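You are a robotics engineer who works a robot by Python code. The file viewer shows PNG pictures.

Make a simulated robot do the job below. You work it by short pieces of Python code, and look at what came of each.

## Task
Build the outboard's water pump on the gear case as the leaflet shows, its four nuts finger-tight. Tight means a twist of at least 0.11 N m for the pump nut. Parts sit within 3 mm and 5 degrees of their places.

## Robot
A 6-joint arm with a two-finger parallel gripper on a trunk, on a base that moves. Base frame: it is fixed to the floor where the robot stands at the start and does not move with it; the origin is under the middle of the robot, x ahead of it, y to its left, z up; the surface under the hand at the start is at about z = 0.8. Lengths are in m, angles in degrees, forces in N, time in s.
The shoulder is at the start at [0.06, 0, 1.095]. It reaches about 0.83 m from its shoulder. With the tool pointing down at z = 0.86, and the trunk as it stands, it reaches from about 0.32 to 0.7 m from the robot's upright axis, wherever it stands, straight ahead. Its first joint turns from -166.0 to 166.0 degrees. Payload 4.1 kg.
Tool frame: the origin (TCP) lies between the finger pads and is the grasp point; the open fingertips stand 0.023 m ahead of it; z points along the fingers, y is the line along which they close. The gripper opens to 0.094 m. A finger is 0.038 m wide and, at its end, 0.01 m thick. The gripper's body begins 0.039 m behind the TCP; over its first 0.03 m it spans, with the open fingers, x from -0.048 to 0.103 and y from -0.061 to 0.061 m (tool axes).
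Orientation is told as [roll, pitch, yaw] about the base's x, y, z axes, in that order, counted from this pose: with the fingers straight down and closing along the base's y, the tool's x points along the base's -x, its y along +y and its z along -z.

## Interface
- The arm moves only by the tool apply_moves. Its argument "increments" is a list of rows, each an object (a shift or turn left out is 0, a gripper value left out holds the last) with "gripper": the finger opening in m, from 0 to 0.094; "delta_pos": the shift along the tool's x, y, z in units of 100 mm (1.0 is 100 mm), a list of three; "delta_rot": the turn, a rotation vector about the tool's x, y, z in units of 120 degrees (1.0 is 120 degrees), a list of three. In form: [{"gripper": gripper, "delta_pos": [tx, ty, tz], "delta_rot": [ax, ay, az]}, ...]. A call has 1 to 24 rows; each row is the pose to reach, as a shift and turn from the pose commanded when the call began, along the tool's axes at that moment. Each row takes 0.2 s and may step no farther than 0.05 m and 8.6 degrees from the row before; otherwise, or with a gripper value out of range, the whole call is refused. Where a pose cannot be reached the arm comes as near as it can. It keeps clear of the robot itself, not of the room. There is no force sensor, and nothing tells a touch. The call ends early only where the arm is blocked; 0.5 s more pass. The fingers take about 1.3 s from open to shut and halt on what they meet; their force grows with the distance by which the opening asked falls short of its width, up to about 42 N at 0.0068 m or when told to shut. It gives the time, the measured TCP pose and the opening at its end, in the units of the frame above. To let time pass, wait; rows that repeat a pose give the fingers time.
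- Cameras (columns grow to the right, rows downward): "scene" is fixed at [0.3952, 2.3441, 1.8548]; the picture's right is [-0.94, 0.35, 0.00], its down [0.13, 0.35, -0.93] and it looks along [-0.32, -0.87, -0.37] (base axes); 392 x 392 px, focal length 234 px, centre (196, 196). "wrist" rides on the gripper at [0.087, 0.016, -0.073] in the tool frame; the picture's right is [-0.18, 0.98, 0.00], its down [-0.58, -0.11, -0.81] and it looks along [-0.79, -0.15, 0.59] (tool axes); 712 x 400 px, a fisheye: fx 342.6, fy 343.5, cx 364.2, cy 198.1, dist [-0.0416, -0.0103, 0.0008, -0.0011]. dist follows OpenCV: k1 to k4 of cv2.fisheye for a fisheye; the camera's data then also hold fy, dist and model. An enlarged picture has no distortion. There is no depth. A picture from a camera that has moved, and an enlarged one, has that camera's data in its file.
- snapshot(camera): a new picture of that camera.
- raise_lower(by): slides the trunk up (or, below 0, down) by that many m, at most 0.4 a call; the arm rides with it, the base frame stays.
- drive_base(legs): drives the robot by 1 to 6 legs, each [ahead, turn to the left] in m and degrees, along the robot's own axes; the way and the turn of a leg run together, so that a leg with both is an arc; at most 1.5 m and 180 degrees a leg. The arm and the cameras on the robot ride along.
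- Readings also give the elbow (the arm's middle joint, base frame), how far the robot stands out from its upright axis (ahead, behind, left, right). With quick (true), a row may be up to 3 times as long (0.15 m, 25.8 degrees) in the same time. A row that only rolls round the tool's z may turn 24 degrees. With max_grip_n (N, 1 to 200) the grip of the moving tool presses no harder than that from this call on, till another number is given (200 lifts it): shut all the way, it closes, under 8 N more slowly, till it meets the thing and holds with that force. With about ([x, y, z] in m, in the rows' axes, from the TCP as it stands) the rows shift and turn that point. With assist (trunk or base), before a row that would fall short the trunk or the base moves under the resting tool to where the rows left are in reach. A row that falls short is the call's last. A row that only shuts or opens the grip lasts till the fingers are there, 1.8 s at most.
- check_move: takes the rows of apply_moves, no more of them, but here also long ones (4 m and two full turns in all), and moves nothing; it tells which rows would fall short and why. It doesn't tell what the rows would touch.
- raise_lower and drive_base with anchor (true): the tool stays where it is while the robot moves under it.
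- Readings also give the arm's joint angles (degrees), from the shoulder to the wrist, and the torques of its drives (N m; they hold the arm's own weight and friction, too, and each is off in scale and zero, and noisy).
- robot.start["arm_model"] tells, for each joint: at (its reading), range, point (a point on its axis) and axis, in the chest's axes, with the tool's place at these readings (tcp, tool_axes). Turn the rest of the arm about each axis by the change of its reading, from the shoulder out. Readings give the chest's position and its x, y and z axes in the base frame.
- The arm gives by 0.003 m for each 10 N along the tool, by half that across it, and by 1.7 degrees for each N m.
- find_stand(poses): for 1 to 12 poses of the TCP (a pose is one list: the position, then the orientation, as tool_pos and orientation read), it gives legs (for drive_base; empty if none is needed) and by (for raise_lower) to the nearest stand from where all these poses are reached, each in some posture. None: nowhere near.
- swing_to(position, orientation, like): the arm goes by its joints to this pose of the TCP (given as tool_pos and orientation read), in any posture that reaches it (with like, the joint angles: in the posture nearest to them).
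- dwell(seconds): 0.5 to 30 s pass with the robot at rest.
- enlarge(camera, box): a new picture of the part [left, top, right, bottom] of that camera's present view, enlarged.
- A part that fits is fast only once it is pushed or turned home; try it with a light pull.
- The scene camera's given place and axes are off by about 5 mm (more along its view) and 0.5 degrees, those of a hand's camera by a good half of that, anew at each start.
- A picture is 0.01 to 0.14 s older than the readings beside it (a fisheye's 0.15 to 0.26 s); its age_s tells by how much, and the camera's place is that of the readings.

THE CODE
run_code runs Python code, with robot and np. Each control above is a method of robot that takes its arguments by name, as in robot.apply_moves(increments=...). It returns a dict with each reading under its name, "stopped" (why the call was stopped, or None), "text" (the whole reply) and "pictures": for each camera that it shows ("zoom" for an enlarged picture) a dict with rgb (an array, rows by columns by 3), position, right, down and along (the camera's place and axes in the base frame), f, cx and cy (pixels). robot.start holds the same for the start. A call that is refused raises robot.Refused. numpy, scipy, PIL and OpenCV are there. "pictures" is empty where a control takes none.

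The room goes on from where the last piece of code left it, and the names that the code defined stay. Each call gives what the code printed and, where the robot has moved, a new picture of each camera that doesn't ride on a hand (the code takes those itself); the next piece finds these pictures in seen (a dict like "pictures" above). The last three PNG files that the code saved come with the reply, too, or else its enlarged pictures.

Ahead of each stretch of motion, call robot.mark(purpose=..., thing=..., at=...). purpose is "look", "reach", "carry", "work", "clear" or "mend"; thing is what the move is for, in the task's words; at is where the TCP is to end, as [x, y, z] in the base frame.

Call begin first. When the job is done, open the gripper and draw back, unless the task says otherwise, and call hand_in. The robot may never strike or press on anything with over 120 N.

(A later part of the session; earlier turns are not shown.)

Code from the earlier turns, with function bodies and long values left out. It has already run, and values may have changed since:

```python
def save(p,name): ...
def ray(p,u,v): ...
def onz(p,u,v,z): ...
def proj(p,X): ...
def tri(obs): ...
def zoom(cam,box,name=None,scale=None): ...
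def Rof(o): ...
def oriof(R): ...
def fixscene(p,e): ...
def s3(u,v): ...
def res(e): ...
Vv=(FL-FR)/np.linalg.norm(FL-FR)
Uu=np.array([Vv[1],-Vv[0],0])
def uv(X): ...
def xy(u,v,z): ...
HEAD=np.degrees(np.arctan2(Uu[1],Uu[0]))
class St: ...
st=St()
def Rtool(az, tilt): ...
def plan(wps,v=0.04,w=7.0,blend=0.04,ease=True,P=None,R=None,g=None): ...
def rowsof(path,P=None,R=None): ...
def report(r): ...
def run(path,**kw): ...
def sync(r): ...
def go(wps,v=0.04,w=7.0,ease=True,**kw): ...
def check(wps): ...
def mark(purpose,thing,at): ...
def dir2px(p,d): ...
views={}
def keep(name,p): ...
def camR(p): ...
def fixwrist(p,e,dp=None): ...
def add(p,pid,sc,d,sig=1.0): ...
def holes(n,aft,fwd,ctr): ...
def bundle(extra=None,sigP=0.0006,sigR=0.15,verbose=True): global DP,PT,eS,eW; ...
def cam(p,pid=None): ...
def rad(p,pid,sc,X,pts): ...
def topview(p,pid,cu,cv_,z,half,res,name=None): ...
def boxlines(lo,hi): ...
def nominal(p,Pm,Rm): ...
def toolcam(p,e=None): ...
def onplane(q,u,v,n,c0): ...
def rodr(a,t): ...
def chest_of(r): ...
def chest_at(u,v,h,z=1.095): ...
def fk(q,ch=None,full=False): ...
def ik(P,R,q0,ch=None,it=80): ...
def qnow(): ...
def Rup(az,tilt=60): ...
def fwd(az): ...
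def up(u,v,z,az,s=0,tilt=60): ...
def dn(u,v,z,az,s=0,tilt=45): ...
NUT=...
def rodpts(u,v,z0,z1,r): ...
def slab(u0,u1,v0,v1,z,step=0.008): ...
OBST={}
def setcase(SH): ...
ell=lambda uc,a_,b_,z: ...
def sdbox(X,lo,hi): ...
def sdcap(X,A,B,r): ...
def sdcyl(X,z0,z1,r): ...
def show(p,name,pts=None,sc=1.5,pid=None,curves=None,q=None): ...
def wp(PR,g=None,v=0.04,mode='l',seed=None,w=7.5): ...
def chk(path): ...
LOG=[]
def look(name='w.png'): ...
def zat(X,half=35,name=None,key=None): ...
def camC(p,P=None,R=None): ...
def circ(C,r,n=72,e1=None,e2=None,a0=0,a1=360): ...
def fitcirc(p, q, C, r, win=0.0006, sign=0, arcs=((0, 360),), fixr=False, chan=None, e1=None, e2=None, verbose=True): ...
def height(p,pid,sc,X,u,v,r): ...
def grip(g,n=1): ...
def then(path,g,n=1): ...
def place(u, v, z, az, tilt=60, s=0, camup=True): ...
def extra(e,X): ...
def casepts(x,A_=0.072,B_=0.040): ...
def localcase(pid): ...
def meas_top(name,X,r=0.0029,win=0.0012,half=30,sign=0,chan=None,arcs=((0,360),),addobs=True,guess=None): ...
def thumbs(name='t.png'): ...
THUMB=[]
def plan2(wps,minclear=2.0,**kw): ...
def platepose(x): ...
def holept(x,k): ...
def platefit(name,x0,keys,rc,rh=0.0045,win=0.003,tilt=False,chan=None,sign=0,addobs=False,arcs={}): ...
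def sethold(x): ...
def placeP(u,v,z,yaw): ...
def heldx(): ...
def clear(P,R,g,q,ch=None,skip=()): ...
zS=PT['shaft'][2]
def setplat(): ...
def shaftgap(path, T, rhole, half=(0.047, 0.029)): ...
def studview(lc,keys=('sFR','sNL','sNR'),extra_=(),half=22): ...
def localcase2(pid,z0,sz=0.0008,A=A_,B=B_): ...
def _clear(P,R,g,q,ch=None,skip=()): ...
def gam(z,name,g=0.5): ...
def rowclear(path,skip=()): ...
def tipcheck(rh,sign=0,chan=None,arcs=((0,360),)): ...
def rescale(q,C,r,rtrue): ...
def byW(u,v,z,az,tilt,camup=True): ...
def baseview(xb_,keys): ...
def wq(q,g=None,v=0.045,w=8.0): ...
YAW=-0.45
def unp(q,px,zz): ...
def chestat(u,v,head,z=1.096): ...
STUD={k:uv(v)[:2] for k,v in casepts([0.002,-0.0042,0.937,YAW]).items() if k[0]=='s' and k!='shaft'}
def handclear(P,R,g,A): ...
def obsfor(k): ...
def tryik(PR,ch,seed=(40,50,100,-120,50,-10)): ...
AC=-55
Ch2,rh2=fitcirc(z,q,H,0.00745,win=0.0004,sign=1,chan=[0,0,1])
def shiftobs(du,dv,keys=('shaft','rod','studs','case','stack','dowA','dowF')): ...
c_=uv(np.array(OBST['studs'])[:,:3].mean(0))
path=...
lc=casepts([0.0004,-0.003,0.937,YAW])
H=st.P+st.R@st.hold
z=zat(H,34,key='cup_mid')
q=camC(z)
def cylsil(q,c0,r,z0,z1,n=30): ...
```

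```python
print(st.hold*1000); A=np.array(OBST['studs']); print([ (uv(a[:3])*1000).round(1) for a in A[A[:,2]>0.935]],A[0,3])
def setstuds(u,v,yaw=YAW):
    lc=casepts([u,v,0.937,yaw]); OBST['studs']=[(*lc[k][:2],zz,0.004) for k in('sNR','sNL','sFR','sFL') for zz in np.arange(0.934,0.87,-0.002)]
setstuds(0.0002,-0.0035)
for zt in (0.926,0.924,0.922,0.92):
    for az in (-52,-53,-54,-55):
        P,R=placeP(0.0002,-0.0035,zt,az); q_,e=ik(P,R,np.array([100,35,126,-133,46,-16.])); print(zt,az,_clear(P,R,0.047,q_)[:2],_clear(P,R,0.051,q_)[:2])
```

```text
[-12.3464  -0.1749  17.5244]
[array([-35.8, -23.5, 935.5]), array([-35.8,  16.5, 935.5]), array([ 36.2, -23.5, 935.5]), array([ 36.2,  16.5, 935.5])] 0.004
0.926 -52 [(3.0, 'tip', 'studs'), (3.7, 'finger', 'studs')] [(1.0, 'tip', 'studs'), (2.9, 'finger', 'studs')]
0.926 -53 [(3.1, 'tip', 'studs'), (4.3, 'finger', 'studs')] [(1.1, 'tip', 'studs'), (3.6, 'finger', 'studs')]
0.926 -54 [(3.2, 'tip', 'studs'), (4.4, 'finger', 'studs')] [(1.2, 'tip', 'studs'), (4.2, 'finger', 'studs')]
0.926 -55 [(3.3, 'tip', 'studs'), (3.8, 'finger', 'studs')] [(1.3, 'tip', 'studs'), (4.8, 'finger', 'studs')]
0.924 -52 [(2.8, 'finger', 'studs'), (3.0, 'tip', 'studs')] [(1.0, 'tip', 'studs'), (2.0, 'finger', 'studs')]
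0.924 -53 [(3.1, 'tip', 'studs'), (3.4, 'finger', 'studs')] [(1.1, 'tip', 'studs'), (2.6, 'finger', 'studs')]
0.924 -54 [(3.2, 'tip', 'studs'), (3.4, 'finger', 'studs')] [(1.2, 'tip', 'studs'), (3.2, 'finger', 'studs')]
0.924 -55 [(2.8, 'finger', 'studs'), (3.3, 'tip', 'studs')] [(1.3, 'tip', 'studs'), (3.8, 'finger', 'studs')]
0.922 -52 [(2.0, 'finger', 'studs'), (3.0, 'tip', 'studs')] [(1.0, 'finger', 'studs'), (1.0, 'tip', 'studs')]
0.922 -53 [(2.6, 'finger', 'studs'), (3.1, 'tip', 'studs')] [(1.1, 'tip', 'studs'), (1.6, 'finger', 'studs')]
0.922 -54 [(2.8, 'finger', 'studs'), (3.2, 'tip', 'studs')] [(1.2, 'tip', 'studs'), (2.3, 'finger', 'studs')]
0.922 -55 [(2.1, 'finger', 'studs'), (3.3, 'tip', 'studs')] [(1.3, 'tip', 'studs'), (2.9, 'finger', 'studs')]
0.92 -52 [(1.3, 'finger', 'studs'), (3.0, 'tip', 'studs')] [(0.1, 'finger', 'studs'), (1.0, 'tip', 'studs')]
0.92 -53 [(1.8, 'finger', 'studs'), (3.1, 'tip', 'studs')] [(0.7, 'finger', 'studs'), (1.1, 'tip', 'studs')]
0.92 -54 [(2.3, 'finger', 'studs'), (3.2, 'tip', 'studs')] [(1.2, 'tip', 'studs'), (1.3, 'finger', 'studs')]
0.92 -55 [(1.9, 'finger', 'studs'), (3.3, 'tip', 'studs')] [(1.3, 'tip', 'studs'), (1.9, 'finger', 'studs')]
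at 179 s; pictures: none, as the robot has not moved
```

```python
AC=-54.5
path=plan2([wp(placeP(0.0002,-0.0035,0.936,AC),v=0.008),wp(placeP(0.0002,-0.0035,0.9225,AC),v=0.005)],minclear=0.8)
r=run(path); look('w.png'); zoom('scene',[96,194,116,214],'s.png',2)
H=st.P+st.R@st.hold
z=zat(H,95,key='cup_in'); q=camC(z)
show(z,'z1.png',q=q,curves=[circ(H,0.00745,48),circ(H,0.0235,72),cylsil(q,H,0.00575,H[2],H[2]+0.03)])
```

```text
7 rows; end q [ 100.   34.  126. -130.   46.  -18.] range [ 100.   30.  126. -130.   44.  -22.] [ 100.   34.  127. -126.   46.  -18.]
  clear [('finger', 'studs', 1.2, 6), ('block', 'studs', 3.3, 6), ('tip', 'studs', 4.7, 3), ('camera', 'shaft', 8.0, 4), ('body', 'studs', 14.4, 6)]
t 180.5 uv [-0.0053  0.004   0.9437] err mm [-0.1  0.3  1.7] deg [ 0.07  0.12 -0.31] w 0.0468 stop None
  q [100.2, 33.6, 0.0, 126.2, -129.5, 45.5, -18.0] tq [-0.31, -15.84, 0.16, -3.86, -0.14, 1.02, -0.04] chest [0.1961, 0.2193, 1.0944]
pid 66 cam-based tool minus cmd mm [ 0.5 -0.5  1.2] deg [-0.05  0.12 -0.28]
at 180 s; pictures: scene, w.png, s.png, z1.png
```

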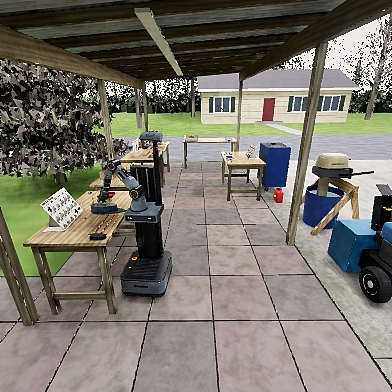

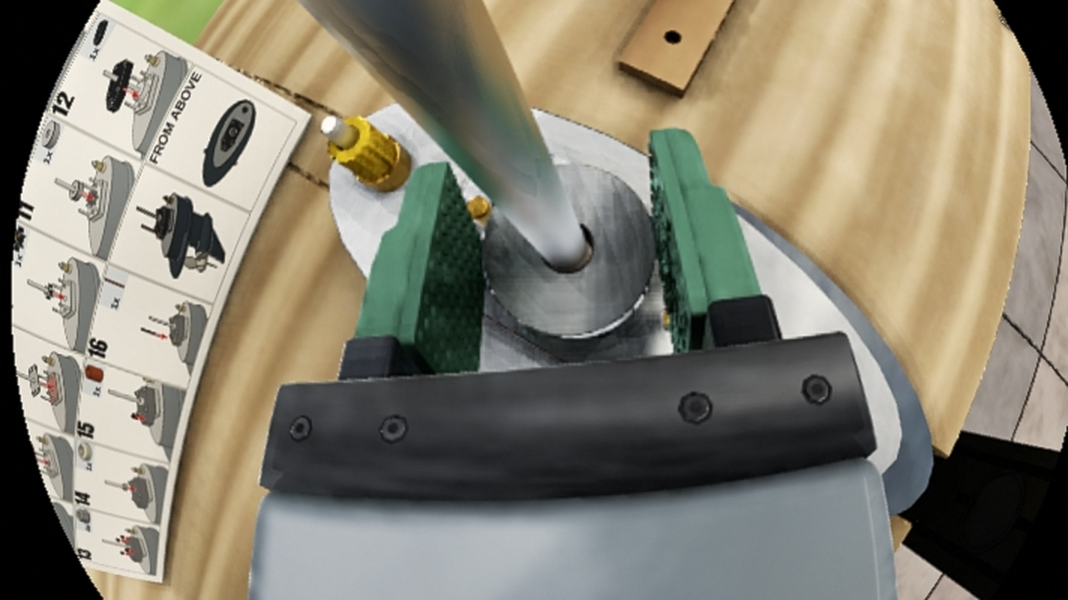

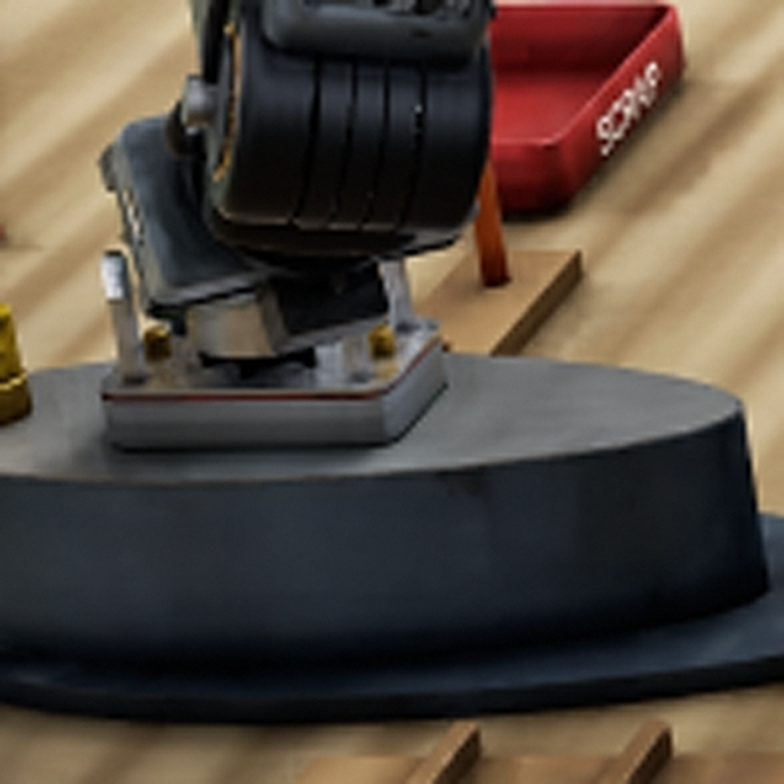

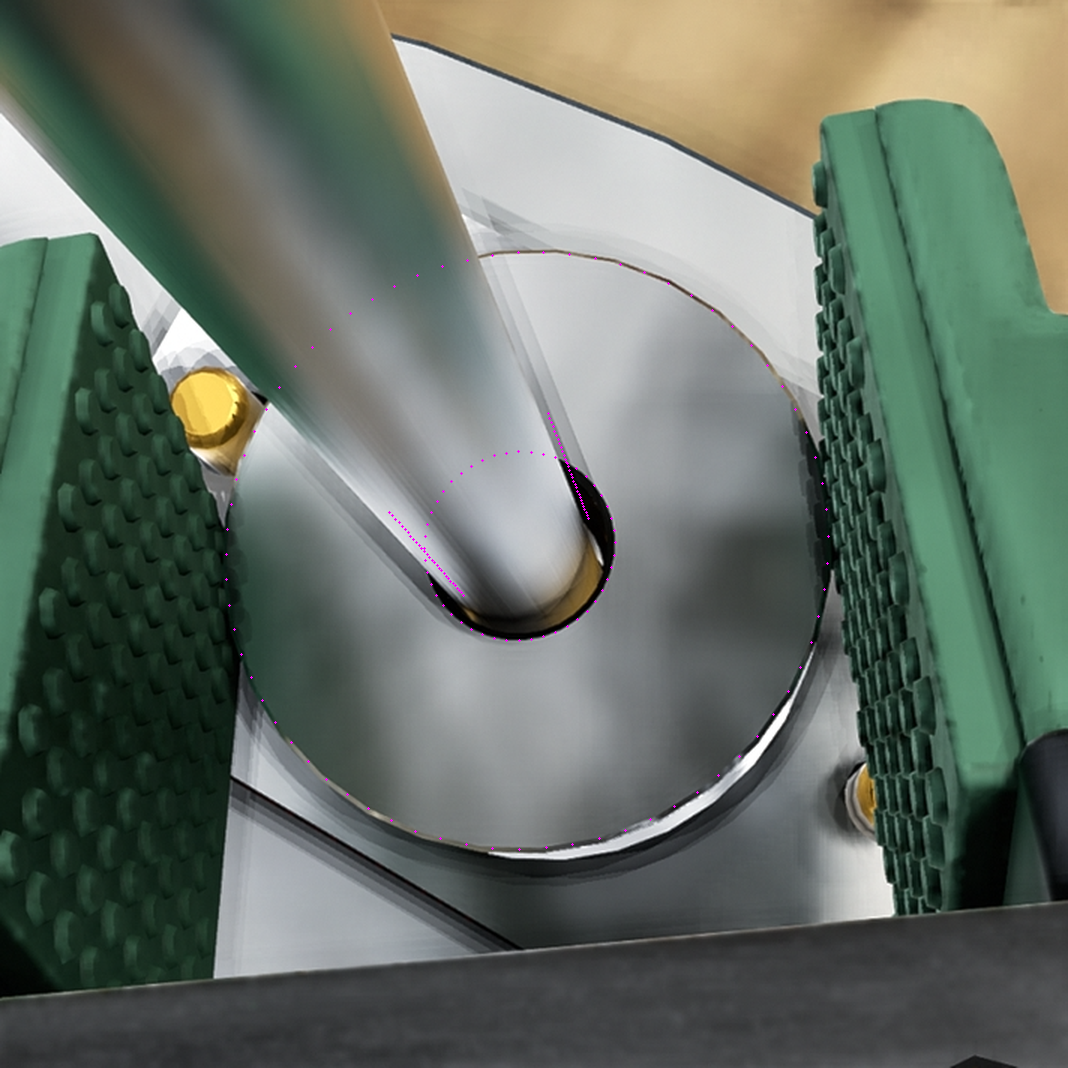

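```python
mark('clear','cup',st.P+[0,0,0.03]); r=run(grip(0.0508)); look('w.png'); zoom('scene',[96,194,116,214],'s.png',2)
H2=H-[0,0,0.009]
z=zat(H2,95,key='cup_rel'); q=camC(z)
Cc3,rc3=fitcirc(z,q,H2,0.0235,win=0.0012,arcs=((-260,-60),)); show(z,'z1.png',q=q,curves=[circ(Cc3,rc3,72)])
print('top z',q['position'][2]-(q['position'][2]-Cc3[2])*0.0235/rc3)
```

```text
t 181.1 uv [-0.0054  0.0029  0.9428] err mm [-0.2 -0.8  0.8] deg [ 0.08  0.08 -0.23] w 0.0509 stop None
  q [100.3, 33.6, 0.0, 126.4, -129.8, 45.5, -17.8] tq [0.22, -16.2, 0.28, -3.92, -0.09, 1.07, -0.01] chest [0.1959, 0.2192, 1.0944]
pid 67 cam-based tool minus cmd mm [-0.7  0.5 -0. ] deg [ 0.08  0.08 -0.12]
circle [  0.    -4.21 913.5 ] dia 47.4 n 61 mad mm 0.071
top z 0.9147052341753888
at 181 s; pictures: scene, w.png, s.png, z1.png
```

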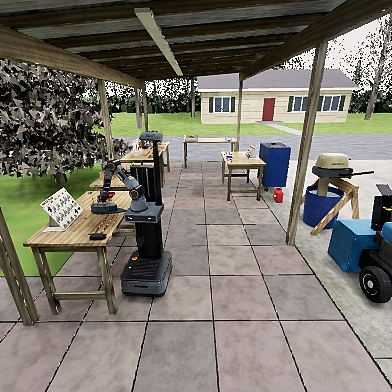

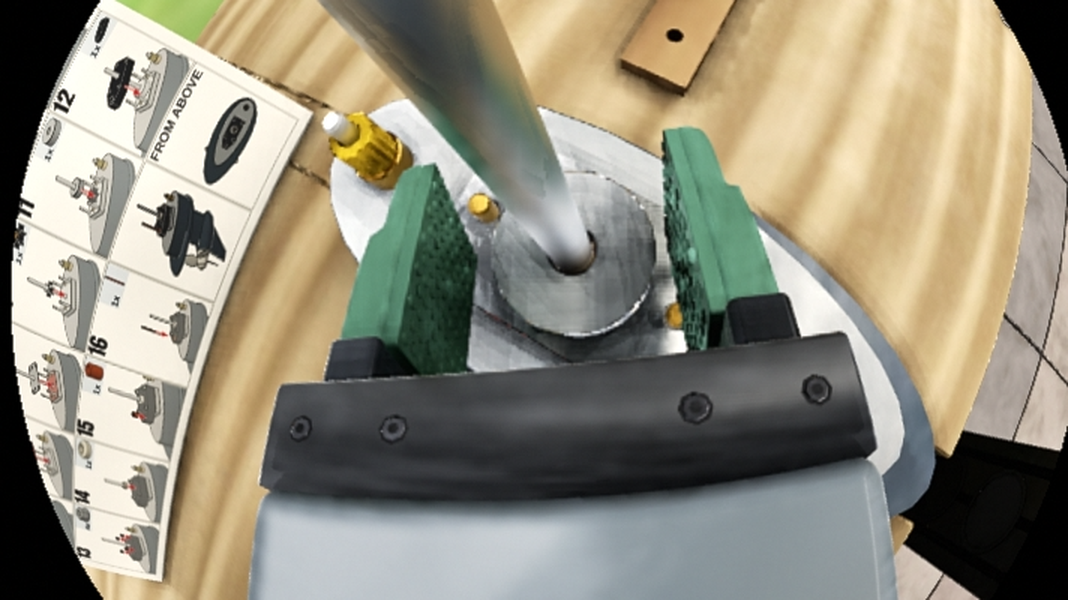

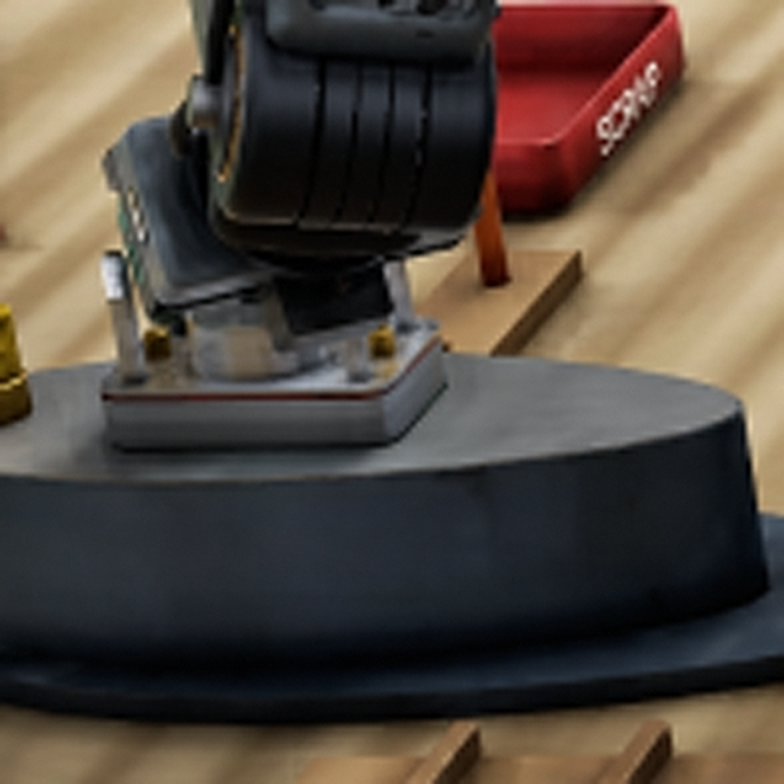

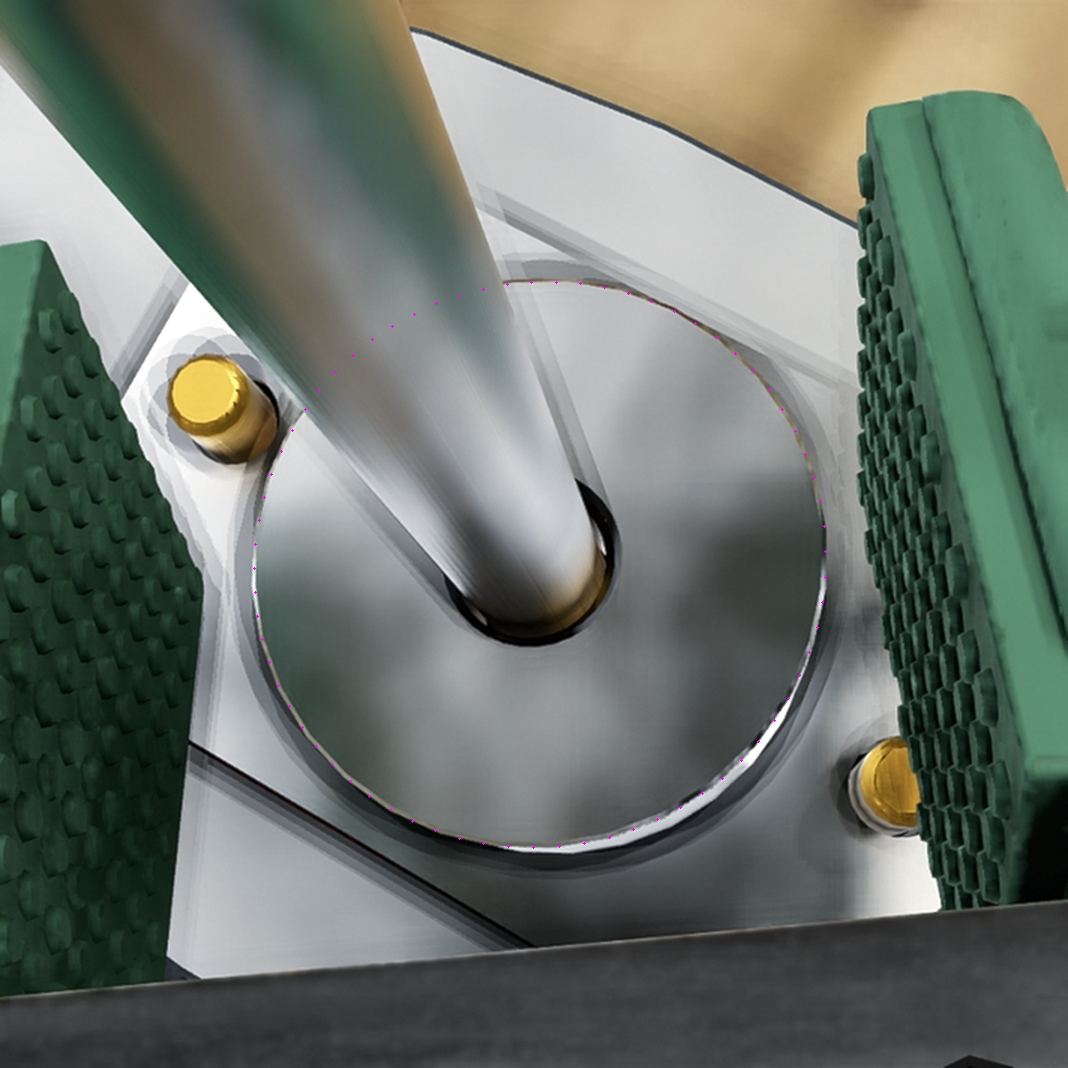

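```python
st.box=None
OBST['cupin']=[(*xy(0.0002+rr*np.cos(t),-0.0035+rr*np.sin(t),0.9125),0.002) for t in np.arange(0,6.28,0.2) for rr in(0.012,0.022)]
hc=np.array([-0.133,0.525,0.828]); TH_=55
pre=up(hc[0],hc[1],hc[2]+0.026,-1.3,0.020,TH_)
w1=(st.P+[0,0,0.030],st.R); w2=(st.P+[0,0,0.045]-0.05*fwd(AC),st.R)
p1=plan2([wp(w1,0.0508,v=0.012),wp(w2,0.0508,v=0.025),wp(up(-0.07,0.20,0.955,-28,0,58),0.078,v=0.045,mode='j'),wp(up(-0.15,0.50,0.885,-3,0,TH_),0.078,v=0.045,mode='j'),wp(pre,0.078,v=0.03)],skip=('cupin',),minclear=0.3)
rowclear(p1,skip=('cupin',)); chk(p1); print([round(g,3) for _,_,g in p1])
```

```text
IK miss 0.04364333413042133 [  72.   12.  147. -130.   47.  -14.]
  follow miss row 9 0.0128 [  72.   13.  147. -129.   47.  -15.]
  follow miss row 10 0.0101 [  69.   13.  147. -128.   47.  -14.]
21 rows; end q [  18.   41.  128. -103.   52.  -13.] range [  18.   13.  126. -130.   44.  -22.] [ 100.   41.  147. -103.   52.  -13.]
  clear [('tip', 'studs', 1.3, 0), ('finger', 'studs', 4.4, 0), ('block', 'studs', 7.4, 0), ('camera', 'shaft', 8.0, 0), ('body', 'studs', 16.0, 0)]
3:1tip-studs 8:1tip-studs 11:3tip-studs 14:11tip-studs 22:18tip-studs 30:30tip-studs 40:52tip-studs 44:87tip-studs 39:120tip-studs 28:132wri-robot 20:132wri-robot 35:132wri-robot 42:124wri-robot 44:119wri-robot 44:115tip-rails 44:96tip-hous 44:75tip-hous 42:60tip-hous 34:43tip-hous 21:28tip-hous 8:23tip-hous
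would fall short: row 10, 11 (row 10: joint 3 at its end (1 is at the shoulder); short by 0.017 m and 3.0 degrees; another posture of the arm reaches the last pose; with assist the robot looks for a place from which the rows are in reach)
[0.051, 0.051, 0.051, 0.051, 0.051, 0.078, 0.078, 0.078, 0.078, 0.078, 0.078, 0.078, 0.078, 0.078, 0.078, 0.078, 0.078, 0.078, 0.078, 0.078, 0.078]
at 181 s; pictures: scene
```

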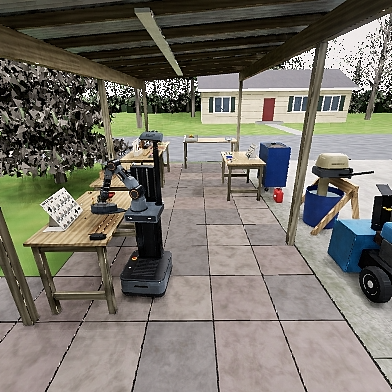

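```python
p1=plan2([wp(w1,0.0508,v=0.012),wp(w2,0.0508,v=0.025),wp(up(-0.14,0.50,0.89,-4,0,TH_),0.078,v=0.045,mode='j'),wp(pre,0.078,v=0.03)],skip=('cupin',),minclear=0.3)
rowclear(p1,skip=('cupin',)); chk(p1)
```

```text
20 rows; end q [  18.   41.  128. -103.   52.  -13.] range [  18.   23.  126. -130.   44.  -22.] [ 100.   41.  135. -102.   52.  -13.]
  clear [('tip', 'studs', 1.3, 0), ('finger', 'studs', 4.3, 0), ('block', 'studs', 7.4, 0), ('camera', 'shaft', 8.0, 0), ('body', 'studs', 16.0, 0)]
3:1tip-studs 8:1tip-studs 11:3tip-studs 14:10tip-studs 21:18tip-studs 28:24tip-studs 38:41tip-studs 43:73tip-studs 43:106tip-case 43:128bum-rails 43:122bum-rails 43:115tip-rails 43:105tip-rails 43:96tip-rails 43:82tip-hous 43:66tip-hous 41:58tip-hous 33:43tip-hous 21:28tip-hous 8:23tip-hous
every row is in reach
at 181 s; pictures: scene
```

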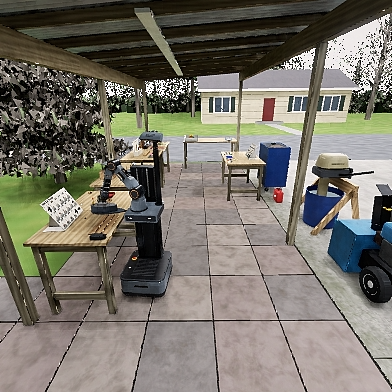

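```python
mark('reach','housing',pre[0]); r=run(p1); look('w.png'); zoom('scene',[96,194,116,214],'s.png',2)
z=zat(xy(hc[0]-0.005,hc[1],hc[2]),150,key='hous_pre'); gam(z,'z1.png',0.6)
```

```text
t 185.6 uv [-0.1617  0.5269  0.8821] err mm [-0.8  1.3 -0.7] deg [-0.27 -0.22 -0.09] w 0.0779 stop None
  q [17.5, 40.8, 0.0, 128.1, -103.3, 51.9, -13.3] tq [-0.58, -15.14, 0.28, -2.62, -0.17, 0.89, 0.04] chest [0.196, 0.2192, 1.0944]
pid 68 cam-based tool minus cmd mm [-0.4 -0.9  1.1] deg [-0.21 -0.03 -0.13]
at 186 s; pictures: scene, w.png, s.png, z1.png
```

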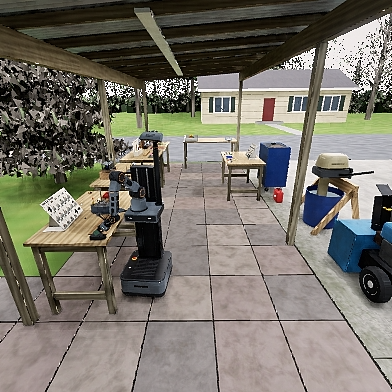

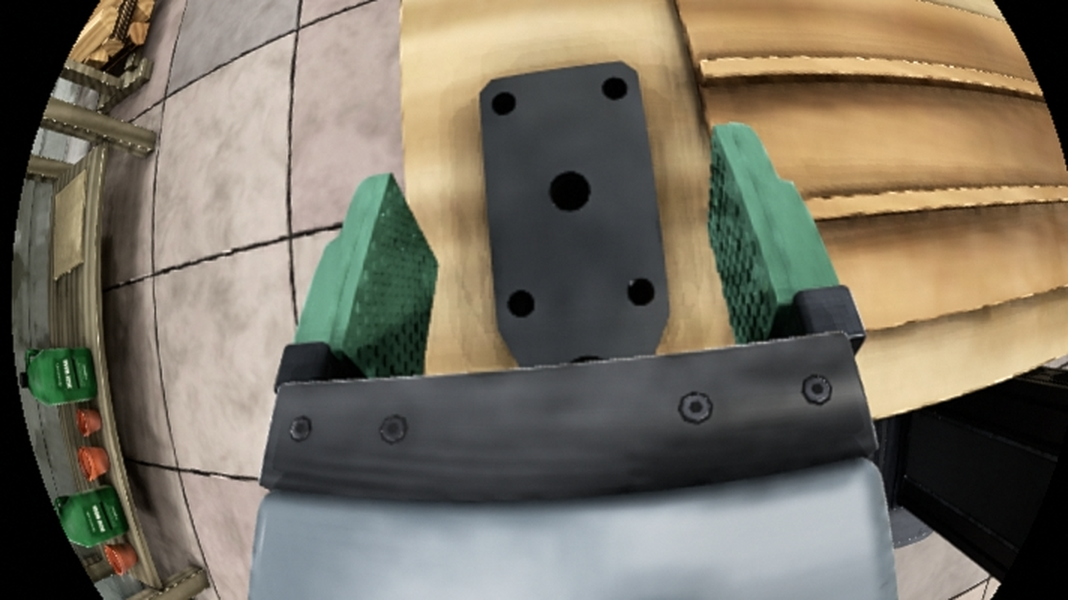

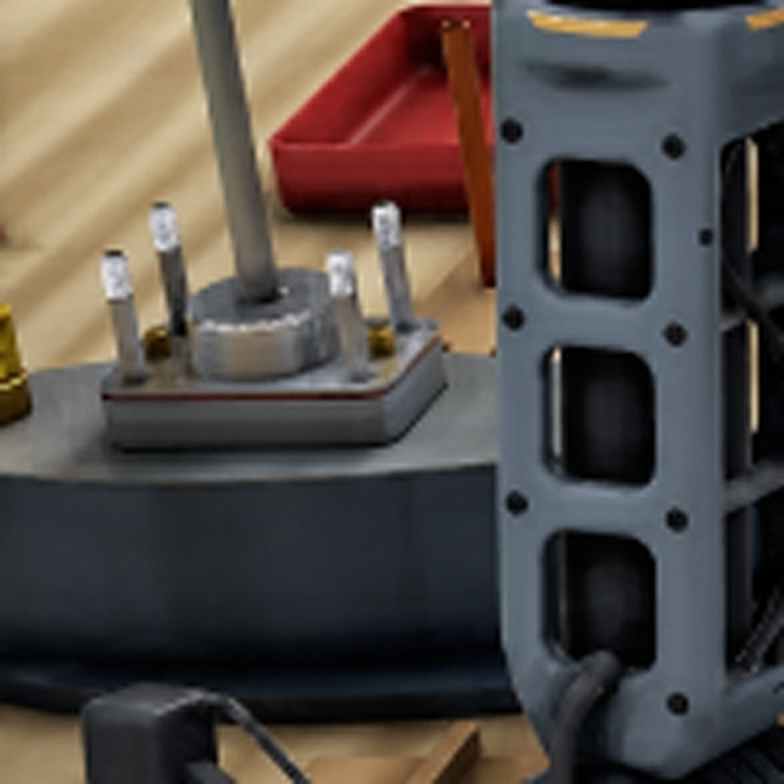

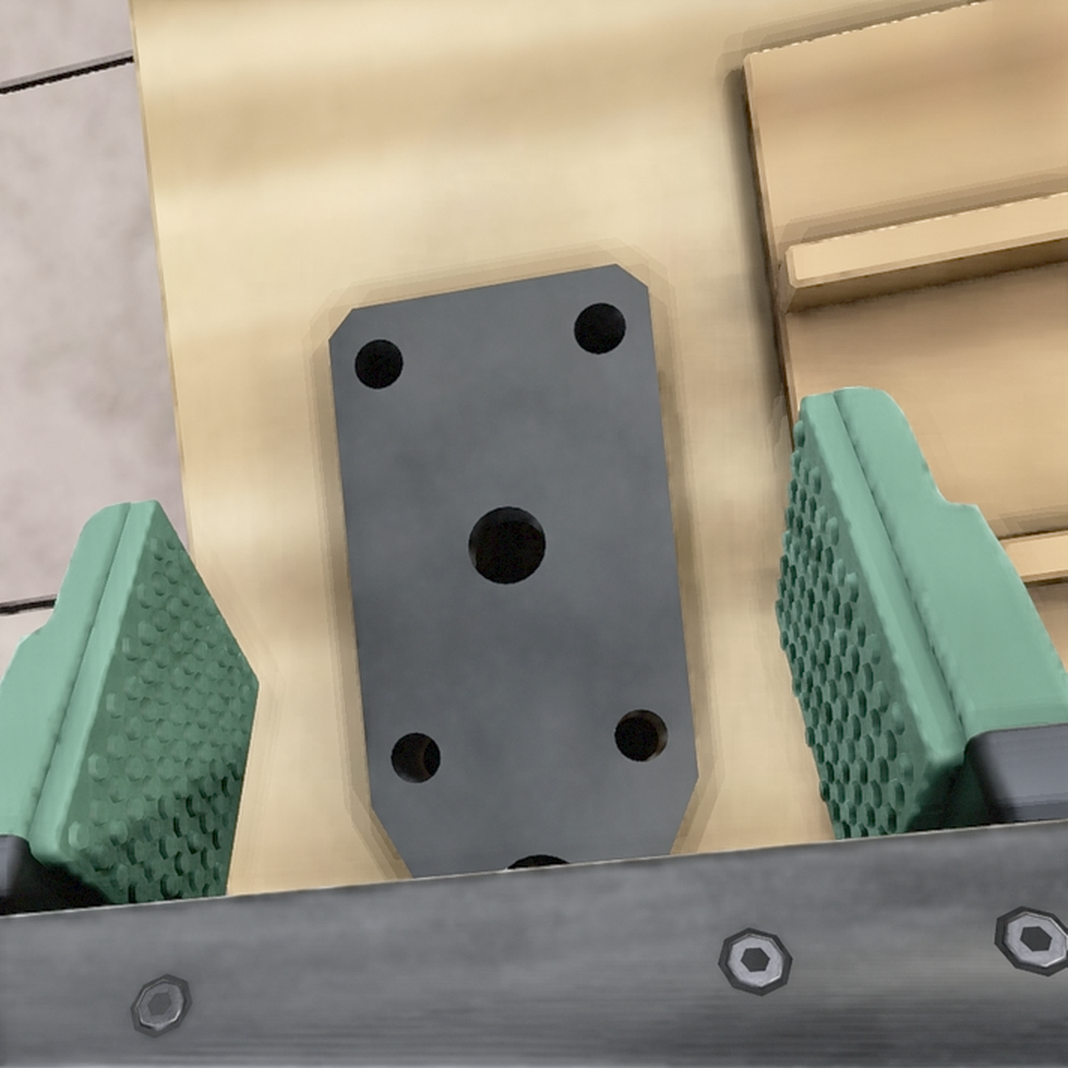

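```python
THUMB.clear()
xh=platefit('hous',[hc[0],hc[1],hc[2],-1.3,0,0],['c','aR','aL','fR','fL'],0.007,win=0.004); thumbs()
z=views['hous_pre']; q=camC(z); k=712/1068; c0,Rb=platepose(xh)
pts=np.array([[329,340],[352,309],[617,265],[648,287],[698,776],[672,853],[372,806],[412,876],[540,855]])*k
print(((unp(q,pts,xh[2])-c0)@Rb*1000).round(1))
# tail length from the earlier picture after the drive
print([l['pid'] for l in LOG][-10:])
zoom('scene',[84,226,112,246],'s.png',2)
```

```text
hous_c [-130.57  525.5   828.  ] dia 14.04 moved [2.43 0.5 ]
hous_aR [-167.66  506.48  828.  ] dia 9.22 moved [1.78 0.66]
hous_aL [-166.3   546.95  828.  ] dia 9.24 moved [2.24 1.14]
hous_fR [-94.99 504.05 828.  ] dia 9.21 moved [ 2.47 -0.14]
hous_fL [-93.56 544.44 828.  ] dia 9.22 moved [2.99 0.27]
hous pose [-131.04  525.35  829.79] [-1.95  0.    0.  ] res [ 0.3  0.7 -0.6  0.2  0.4 -0.2 -0.1 -0.7 -0.   0.1  0.1  0. ]
[[ 41.9  28.8   0. ]
 [ 46.9  24.    0. ]
 [ 46.6 -24.1   0. ]
 [ 41.8 -29.    0. ]
 [-43.9 -28.9  -0. ]
 [-56.7 -23.3  -0. ]
 [-43.9  28.9  -0. ]
 [-57.1  22.7  -0. ]
 [-55.2  -0.5  -0. ]]
[59, 60, 61, 62, 63, 64, 65, 66, 67, 68]
at 186 s; pictures: t.png, s.png
```

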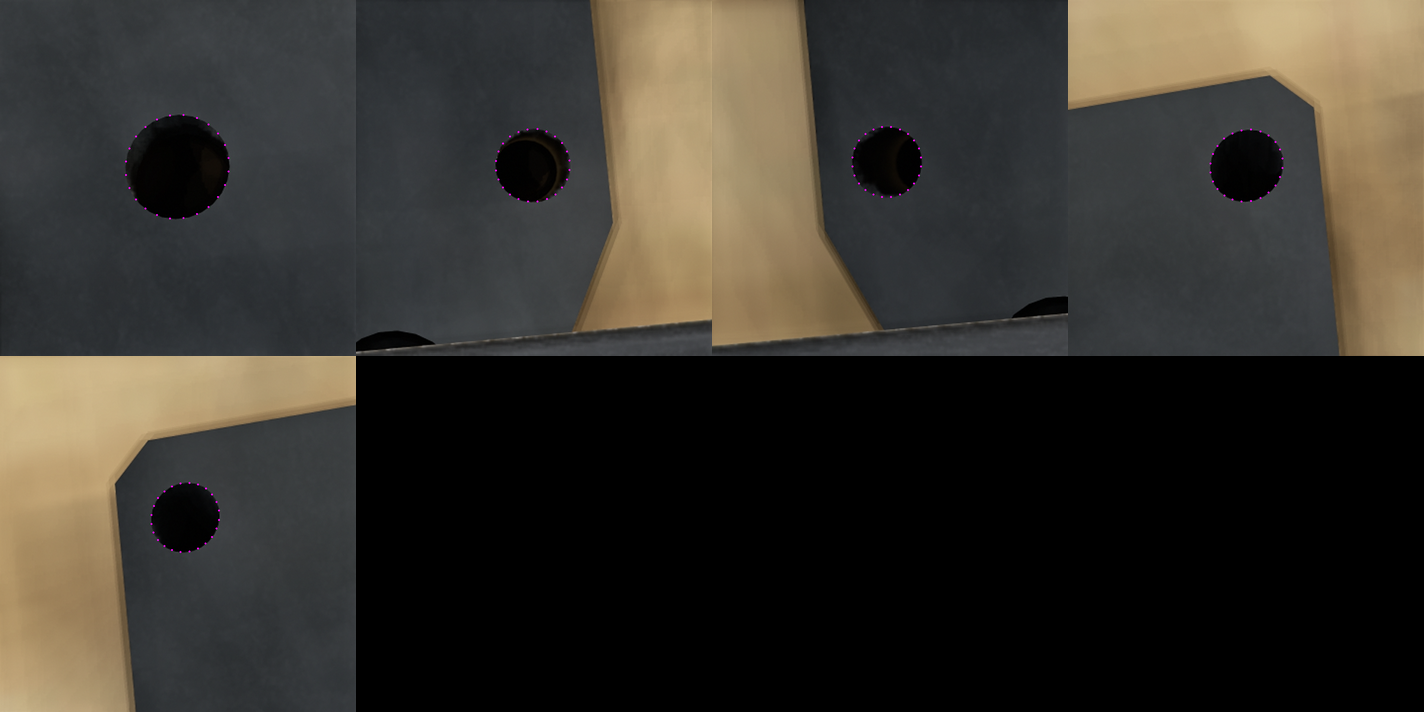

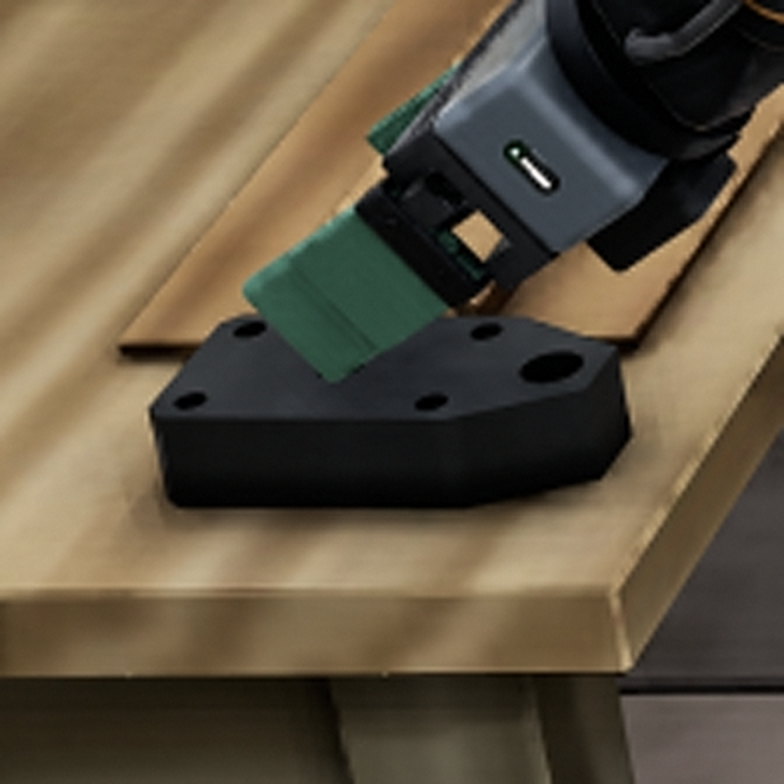

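```python
c0,Rb=platepose(xh)
OBST['hous']=[(*(c0+Rb@[x,y,0]),0.0) for x in np.arange(-0.080,0.0471,0.004) for y in np.linspace(-1,1,9)*min(0.029,0.029+(x+0.044)*0.44)]
Pg=up(xh[0],xh[1],xh[2]-0.015,xh[3],0.020,TH_)
path=plan2([wp(Pg,0.070,v=0.016)],minclear=1)
mark('reach','housing',Pg[0]); r=run(then(path,0.050)); look('w.png')
THUMB.clear(); xh2=platefit('hous',xh,['c','aR','aL','fR','fL'],0.007,win=0.002,tilt=True); THUMB.clear()
```

```text
5 rows; end q [  18.   49.  124. -106.   53.   -8.] range [  18.   42.  124. -106.   52.  -13.] [  18.   49.  128. -104.   53.   -8.]
  clear [('bump', 'hous', 4.2, 4), ('tip', 'hous', 5.8, 2), ('finger', 'hous', 6.0, 4), ('body', 'hous', 14.9, 4), ('tip', 'bench', 17.0, 4)]
t 187.7 uv [-0.1585  0.5242  0.8427] err mm [ 0.5 -2.1 -0.8] deg [-0.03  0.23  0.25] w 0.0581 stop None
  q [17.9, 48.4, 0.0, 124.8, -106.3, 52.6, -8.3] tq [-0.08, -16.42, 0.42, -1.71, -0.18, 0.97, 0.04] chest [0.196, 0.2194, 1.0944]
pid 69 cam-based tool minus cmd mm [ 1.9 -1.2  0.1] deg [-0.16  0.31  0.09]
hous_c [-130.74  525.49  829.79] dia 14.02 moved [0.3  0.14]
hous_aR [-167.59  506.62  829.79] dia 9.18 moved [0.11 0.03]
hous_aL [-166.25  546.81  829.79] dia 9.2 moved [0.08 0.24]
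hous_fR [-95.13 504.18 829.79] dia 9.21 moved [0.62 0.05]
hous_fL [-93.7  544.47 829.79] dia 9.22 moved [0.68 0.36]
hous pose [-130.96  525.44  830.57] [-1.91 -0.3   0.2 ] res [-0.3 -0.2  0.   0.1  0.2 -0.   0.1  0.1 -0.   0.  -0.1  0.1]
at 188 s; pictures: scene, w.png
```

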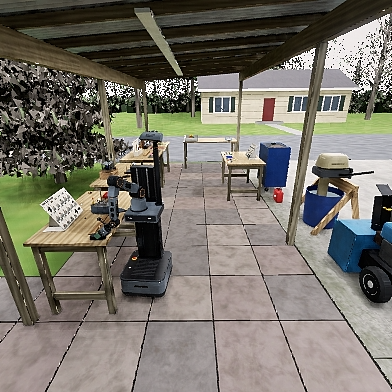

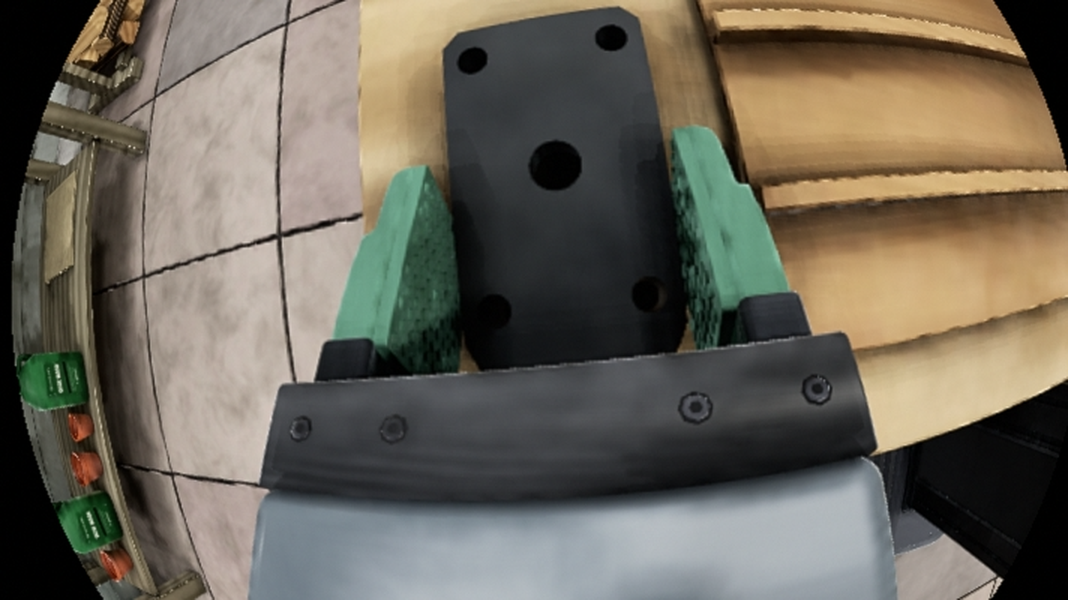

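```python
sethold(np.r_[xh2[:4],0,0]); OBST.pop('hous'); st.box=((-0.080,-0.029,-0.031),(0.047,0.029,0)); st.boxskip=()
chA=chestat(-0.4705,-0.1852,16.8)
def sweep(u,v,z,tilt,azs,ch,seed,camup=True):
    q=np.array(seed,float); out=[]
    for a in azs:
        q,e=ik(*(up(u,v,z,a,0,tilt) if camup else dn(u,v,z,a,0,tilt)),q,ch,200); out.append(f"{a}:{q.round(0).astype(int).tolist()}"+(f" MISS{e*1000:.0f}" if e>3e-4 else ''))
    print('   ',' '.join(out))
print('sNL'); sweep(*STUD['sNL'],0.93,57,[5,0,-30,-60,-90,-120,-130],chA,(-17,30,137,-140,50,-9))
print('sNR'); sweep(*STUD['sNR'],0.93,60,[10,5,0,-30,-60,-80],chA,(-17,30,137,-140,50,-9))
print('sFL'); sweep(*STUD['sFL'],0.93,50,[-60,-90,-120,-150,-180,-210,-240],chA,(-17,30,120,-90,70,-9))
print('sFR'); sweep(*STUD['sFR'],0.93,50,[-120,-150,-180,-210,-240,-270,-300],chA,(-17,30,120,-60,90,-9))
print('sNR dn'); sweep(*STUD['sNR'],0.93,44,[110,80,50,20,-10,-40,-60],chA,(20,30,130,60,-50,-9),False)
for n in 'ABCD':
    print(n); sweep(*NUT[n][:2],0.802,50,[0,-20,-40,-60,-90,-120,-150,-180] if n=='A' else [-80,-100,-120,-150,-180,-210],chA,(-17 if n=='A' else 50,50,120,-120,60,-9))
print('white'); sweep(0.3046,-0.177,0.802,60,[-20,-30,-40],chA,(17,70,70,-120,40,-30))
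print('orange'); sweep(0.245,-0.334,0.808,55,[-30,-40,-50,-60],chA,(17,70,70,-120,40,-30))
```

```text
sNL
    5:[-21, 23, 142, -140, 44, -12] 0:[-23, 24, 140, -131, 45, -15] -30:[-30, 30, 126, -86, 55, -29] -60:[-30, 39, 108, -58, 71, -34] -90:[-25, 48, 90, -39, 89, -30] -120:[-18, 55, 75, -21, 103, -19] -130:[-16, 57, 71, -15, 107, -14]
sNR
    10:[-11, 22, 147, -160, 50, -4] MISS6 5:[-14, 23, 147, -150, 50, -6] 0:[-17, 23, 145, -141, 51, -8] -30:[-27, 29, 132, -94, 56, -22] -60:[-27, 37, 114, -63, 70, -30] -80:[-24, 43, 101, -49, 82, -30]
sFL
    -60:[-22, 43, 96, -56, 66, -46] -90:[-19, 53, 76, -39, 87, -39] -120:[-14, 63, 57, -23, 105, -26] -150:[-7, 69, 45, -5, 115, -6] MISS5 -180:[0, 67, 49, 14, 112, 17] -210:[6, 58, 66, 31, 97, 33] -240:[10, 48, 86, 46, 77, 43]
sFR
    -120:[-10, 58, 65, -25, 100, -27] -150:[-4, 64, 54, -8, 112, -9] -180:[3, 64, 55, 11, 110, 13] -210:[10, 57, 68, 28, 98, 30] -240:[14, 47, 87, 44, 79, 40] -270:[17, 38, 105, 63, 59, 44] -300:[14, 30, 121, 95, 40, 39]
sNR dn
    110:[13, 32, 112, -131, -62, 39] 80:[13, 25, 126, -107, -45, 42] 50:[8, 18, 138, -67, -30, 32] 20:[-4, 16, 142, 2, -22, -1] -10:[-16, 19, 137, 70, -30, -33] -40:[-22, 25, 126, 109, -46, -42] -60:[-22, 30, 116, 125, -57, -41]
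A
    0:[-24, 64, 82, -103, 31, -46] -20:[-27, 69, 69, -76, 45, -57] -40:[-28, 79, 49, -59, 63, -62] -60:[-28, 102, 2, -47, 91, -70] MISS14 -90:[-25, 101, 2, -35, 109, -50] MISS75 -120:[-20, 100, 2, -18, 115, -25] MISS103 -150:[-15, 99, 2, 1, 115, 2] MISS110 -180:[-9, 100, 2, 20, 115, 28] MISS101
B
    -80:[59, 49, 123, -138, 44, -7] -100:[54, 51, 116, -106, 45, -17] -120:[52, 54, 105, -79, 51, -26] -150:[54, 61, 87, -50, 67, -31] -180:[58, 69, 69, -31, 84, -26] -210:[65, 76, 54, -14, 98, -14]
C
    -80:[57, 47, 134, -141, 51, 1] -100:[51, 48, 127, -111, 48, -6] -120:[49, 50, 118, -83, 50, -16] -150:[51, 56, 102, -52, 62, -23] -180:[57, 61, 87, -31, 76, -20] -210:[64, 66, 77, -13, 86, -10]
D
    -80:[42, 48, 147, -133, 60, 15] MISS9 -100:[37, 47, 141, -106, 52, 9] -120:[37, 47, 132, -80, 50, -1] -150:[42, 50, 119, -49, 57, -11] -180:[50, 53, 109, -27, 66, -11] -210:[59, 56, 102, -10, 72, -5]
white
    -20:[12, 75, 62, -123, 26, -41] -30:[10, 78, 56, -103, 32, -54] -40:[8, 83, 46, -87, 41, -64]
orange
    -30:[26, 67, 76, -133, 23, -32] -40:[24, 69, 72, -111, 28, -46] -50:[22, 71, 66, -94, 35, -56] -60:[20, 75, 58, -80, 44, -62]
at 188 s; pictures: none, as the robot has not moved
```

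```python
PA=placeP(-0.045,0.115,1.135,3); qA,e=ik(*PA,np.array([-35,0,135,-95,35,-50.]),chA,200); print(qA.round(0),e)
qq=dict(st.W); qq['Pc'],qq['Rc']=PA; qc=camC(qq)
for n,X in [('shaft',xy(0.002,-0.004,zS))]+[(k,xy(*s,0.937)) for k,s in STUD.items()]+[('rod',xy(0.094,-0.005,0.9225))]: print(n,(proj(qc,X)*1.5).round(0))
st.boxskip=('rails',)
path=plan2([wp((st.P+[0,0,0.05],st.R),v=0.025),wq(qA,v=0.042)],minclear=3); rowclear(path); chk(path)
print([round(np.degrees(np.arccos((r_@st.holdR)[2,2])),1) for _,r_,_ in path])
```

```text
[-38.   0. 124. -74.  42. -76.] 3.519212615560796e-07
shaft [836. 100.]
sNR [801. 221.]
sNL [746. 223.]
sFR [786. 119.]
sFL [733. 119.]
rod [743.  57.]
17 rows; end q [-38.   0. 124. -74.  42. -76.] range [ -38.    0.  124. -105.   42.  -76.] [ 18.  47. 128. -74.  53.  -9.]
  clear [('tip', 'bench', 23.6, 0), ('tip', 'rails', 27.3, 0), ('bump', 'bench', 35.4, 0), ('finger', 'rails', 37.9, 0), ('body', 'bench', 48.3, 0)]
7:24tip-bench 17:36tip-rails 24:58tip-rails 32:84tip-bench 40:103tip-bench 41:122tip-bench 41:142tip-bench 41:161tip-bench 41:180tip-bench 41:200tip-bench 41:206elb-robot 41:207elb-robot 41:208elb-robot 41:208elb-robot 40:209elb-robot 29:210elb-robot 11:210elb-robot
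every row is in reach
code142:6: RuntimeWarning: invalid value encountered in arccos
  print([round(np.degrees(np.arccos((r_@st.holdR)[2,2])),1) for _,r_,_ in path])
[np.float64(nan), np.float64(nan), np.float64(0.1), np.float64(0.4), np.float64(0.7), np.float64(1.0), np.float64(1.2), np.float64(1.4), np.float64(1.5), np.float64(1.5), np.float64(1.5), np.float64(1.3), np.float64(1.2), np.float64(0.9), np.float64(0.5), np.float64(0.2), np.float64(0.0)]
at 188 s; pictures: scene
```

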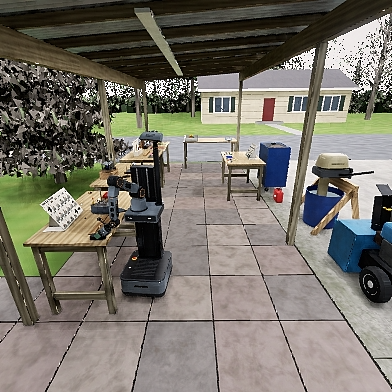

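```python
PB=placeP(-0.014,0.459,1.135,YAW)
path=plan2([wp((st.P+[0,0,0.04],st.R),v=0.025),wp(PB,v=0.042)],minclear=3); chk(path)
mark('carry','housing',placeP(0.002,-0.004,0.925,YAW)[0]); r=run(path); look(None)
THUMB.clear(); xh3=platefit('hous',heldx(),['c','aR','aL','fR','fL'],0.007,win=0.002,tilt=True); THUMB.clear(); print((heldx()*[1e3,1e3,1e3,1,1,1]).round(2))
assert abs(xh3[4])<2 and abs(xh3[2]-heldx()[2])<0.002
r=robot.drive_base(legs=[[-0.345,0]]); print(r['stopped'],r['robot x, y, heading'],uv(np.array(r['tool_pos'])))
if not r['stopped']:
    r=robot.drive_base(legs=[[0,-68]],anchor=True); print(r['text'])
st.chest=chest_of(r); sync(r); st.last=r; setplat(); print(uv(st.chest[0]), np.degrees(np.arctan2(st.chest[1][1,0],st.chest[1][0,0]))-HEAD)
look('w.png'); print((heldx()*[1e3,1e3,1e3,1,1,1]).round(2))
```

```text
11 rows; end q [ 41.   1. 122. -75.  36. -79.] range [  18.    1.  122. -105.   36.  -79.] [ 41.  47. 132. -75.  53.  -9.]
  clear [('tip', 'bench', 23.6, 0), ('tip', 'rails', 27.3, 0), ('bump', 'bench', 35.4, 0), ('finger', 'rails', 37.9, 0), ('body', 'bench', 48.3, 0)]
every row is in reach
t 190.5 uv [-0.0426  0.4601  1.1475] err mm [-0.6  0.9 -0.5] deg [-0.25 -0.02 -0.18] w 0.0581 stop None
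  q [40.9, 1.2, 0.0, 122.6, -75.4, 36.5, -78.7] tq [-0.54, -11.28, 0.12, -7.97, -0.89, 0.34, 0.05] chest [0.1962, 0.2194, 1.0944]
pid 70 cam-based tool minus cmd mm [ 0.5 -0.2 -0.4] deg [-0.38 -0.08 -0.04]
hous_c [ -14.01  459.   1135.  ] dia 13.94 moved [-0.01 -0.  ]
hous_aR [ -50.15  439.33 1135.  ] dia 9.13 moved [0.01 0.05]
hous_aL [ -49.81  479.27 1135.  ] dia 9.14 moved [ 0.03 -0.01]
hous_fR [  21.92  438.72 1135.  ] dia 9.15 moved [ 0.07 -0.  ]
hous_fL [  22.31  478.77 1135.  ] dia 9.16 moved [0.15 0.05]
hous pose [ -13.98  459.01 1134.96] [-0.48 -0.32  0.15] res [-0.3 -0.2 -0.   0.1  0.2  0.   0.2  0.1 -0.   0.  -0.1  0.1]
[ -14.    459.   1135.     -0.45    0.      0.  ]
None [0.0519, -0.0888, 65.2] [-0.0728  0.1206  1.1469]
time: 202.9
tool_pos: [0.5262, 0.0595, 1.1481]
orientation: [0.8, 54.9, 161.3]
gripper_width: 0.0581
joint angles: [-38.4, 0.9, 0.0, 122.9, -71.7, 45.5, -75.3]
joint torques: [-0.15, -11.71, 0.04, -7.54, -0.97, 0.3, -0.02]
elbow: [0.1454, -0.0703, 1.405]
trunk travel left (down, up): [-0.525, 0.065]
robot x, y, heading: [0.0523, -0.0912, -2.0]
stands out: [0.505, 0.255, 0.27, 0.268]
chest position: [0.0536, -0.0921, 1.0941]
chest axes: [[0.9994, -0.0348, 0.0001], [0.0348, 0.9994, 0.0], [-0.0001, 0.0, 1.0]]
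[-0.4693 -0.1789  1.0941] 17.665450756709248
pid 71 cam-based tool minus cmd mm [-0.8 -0.1 -0.1] deg [-0.09 -0.08  0.07]
[ -47.22  122.98 1135.08    0.35    0.1    -0.46]
at 203 s; pictures: scene, w.png
```

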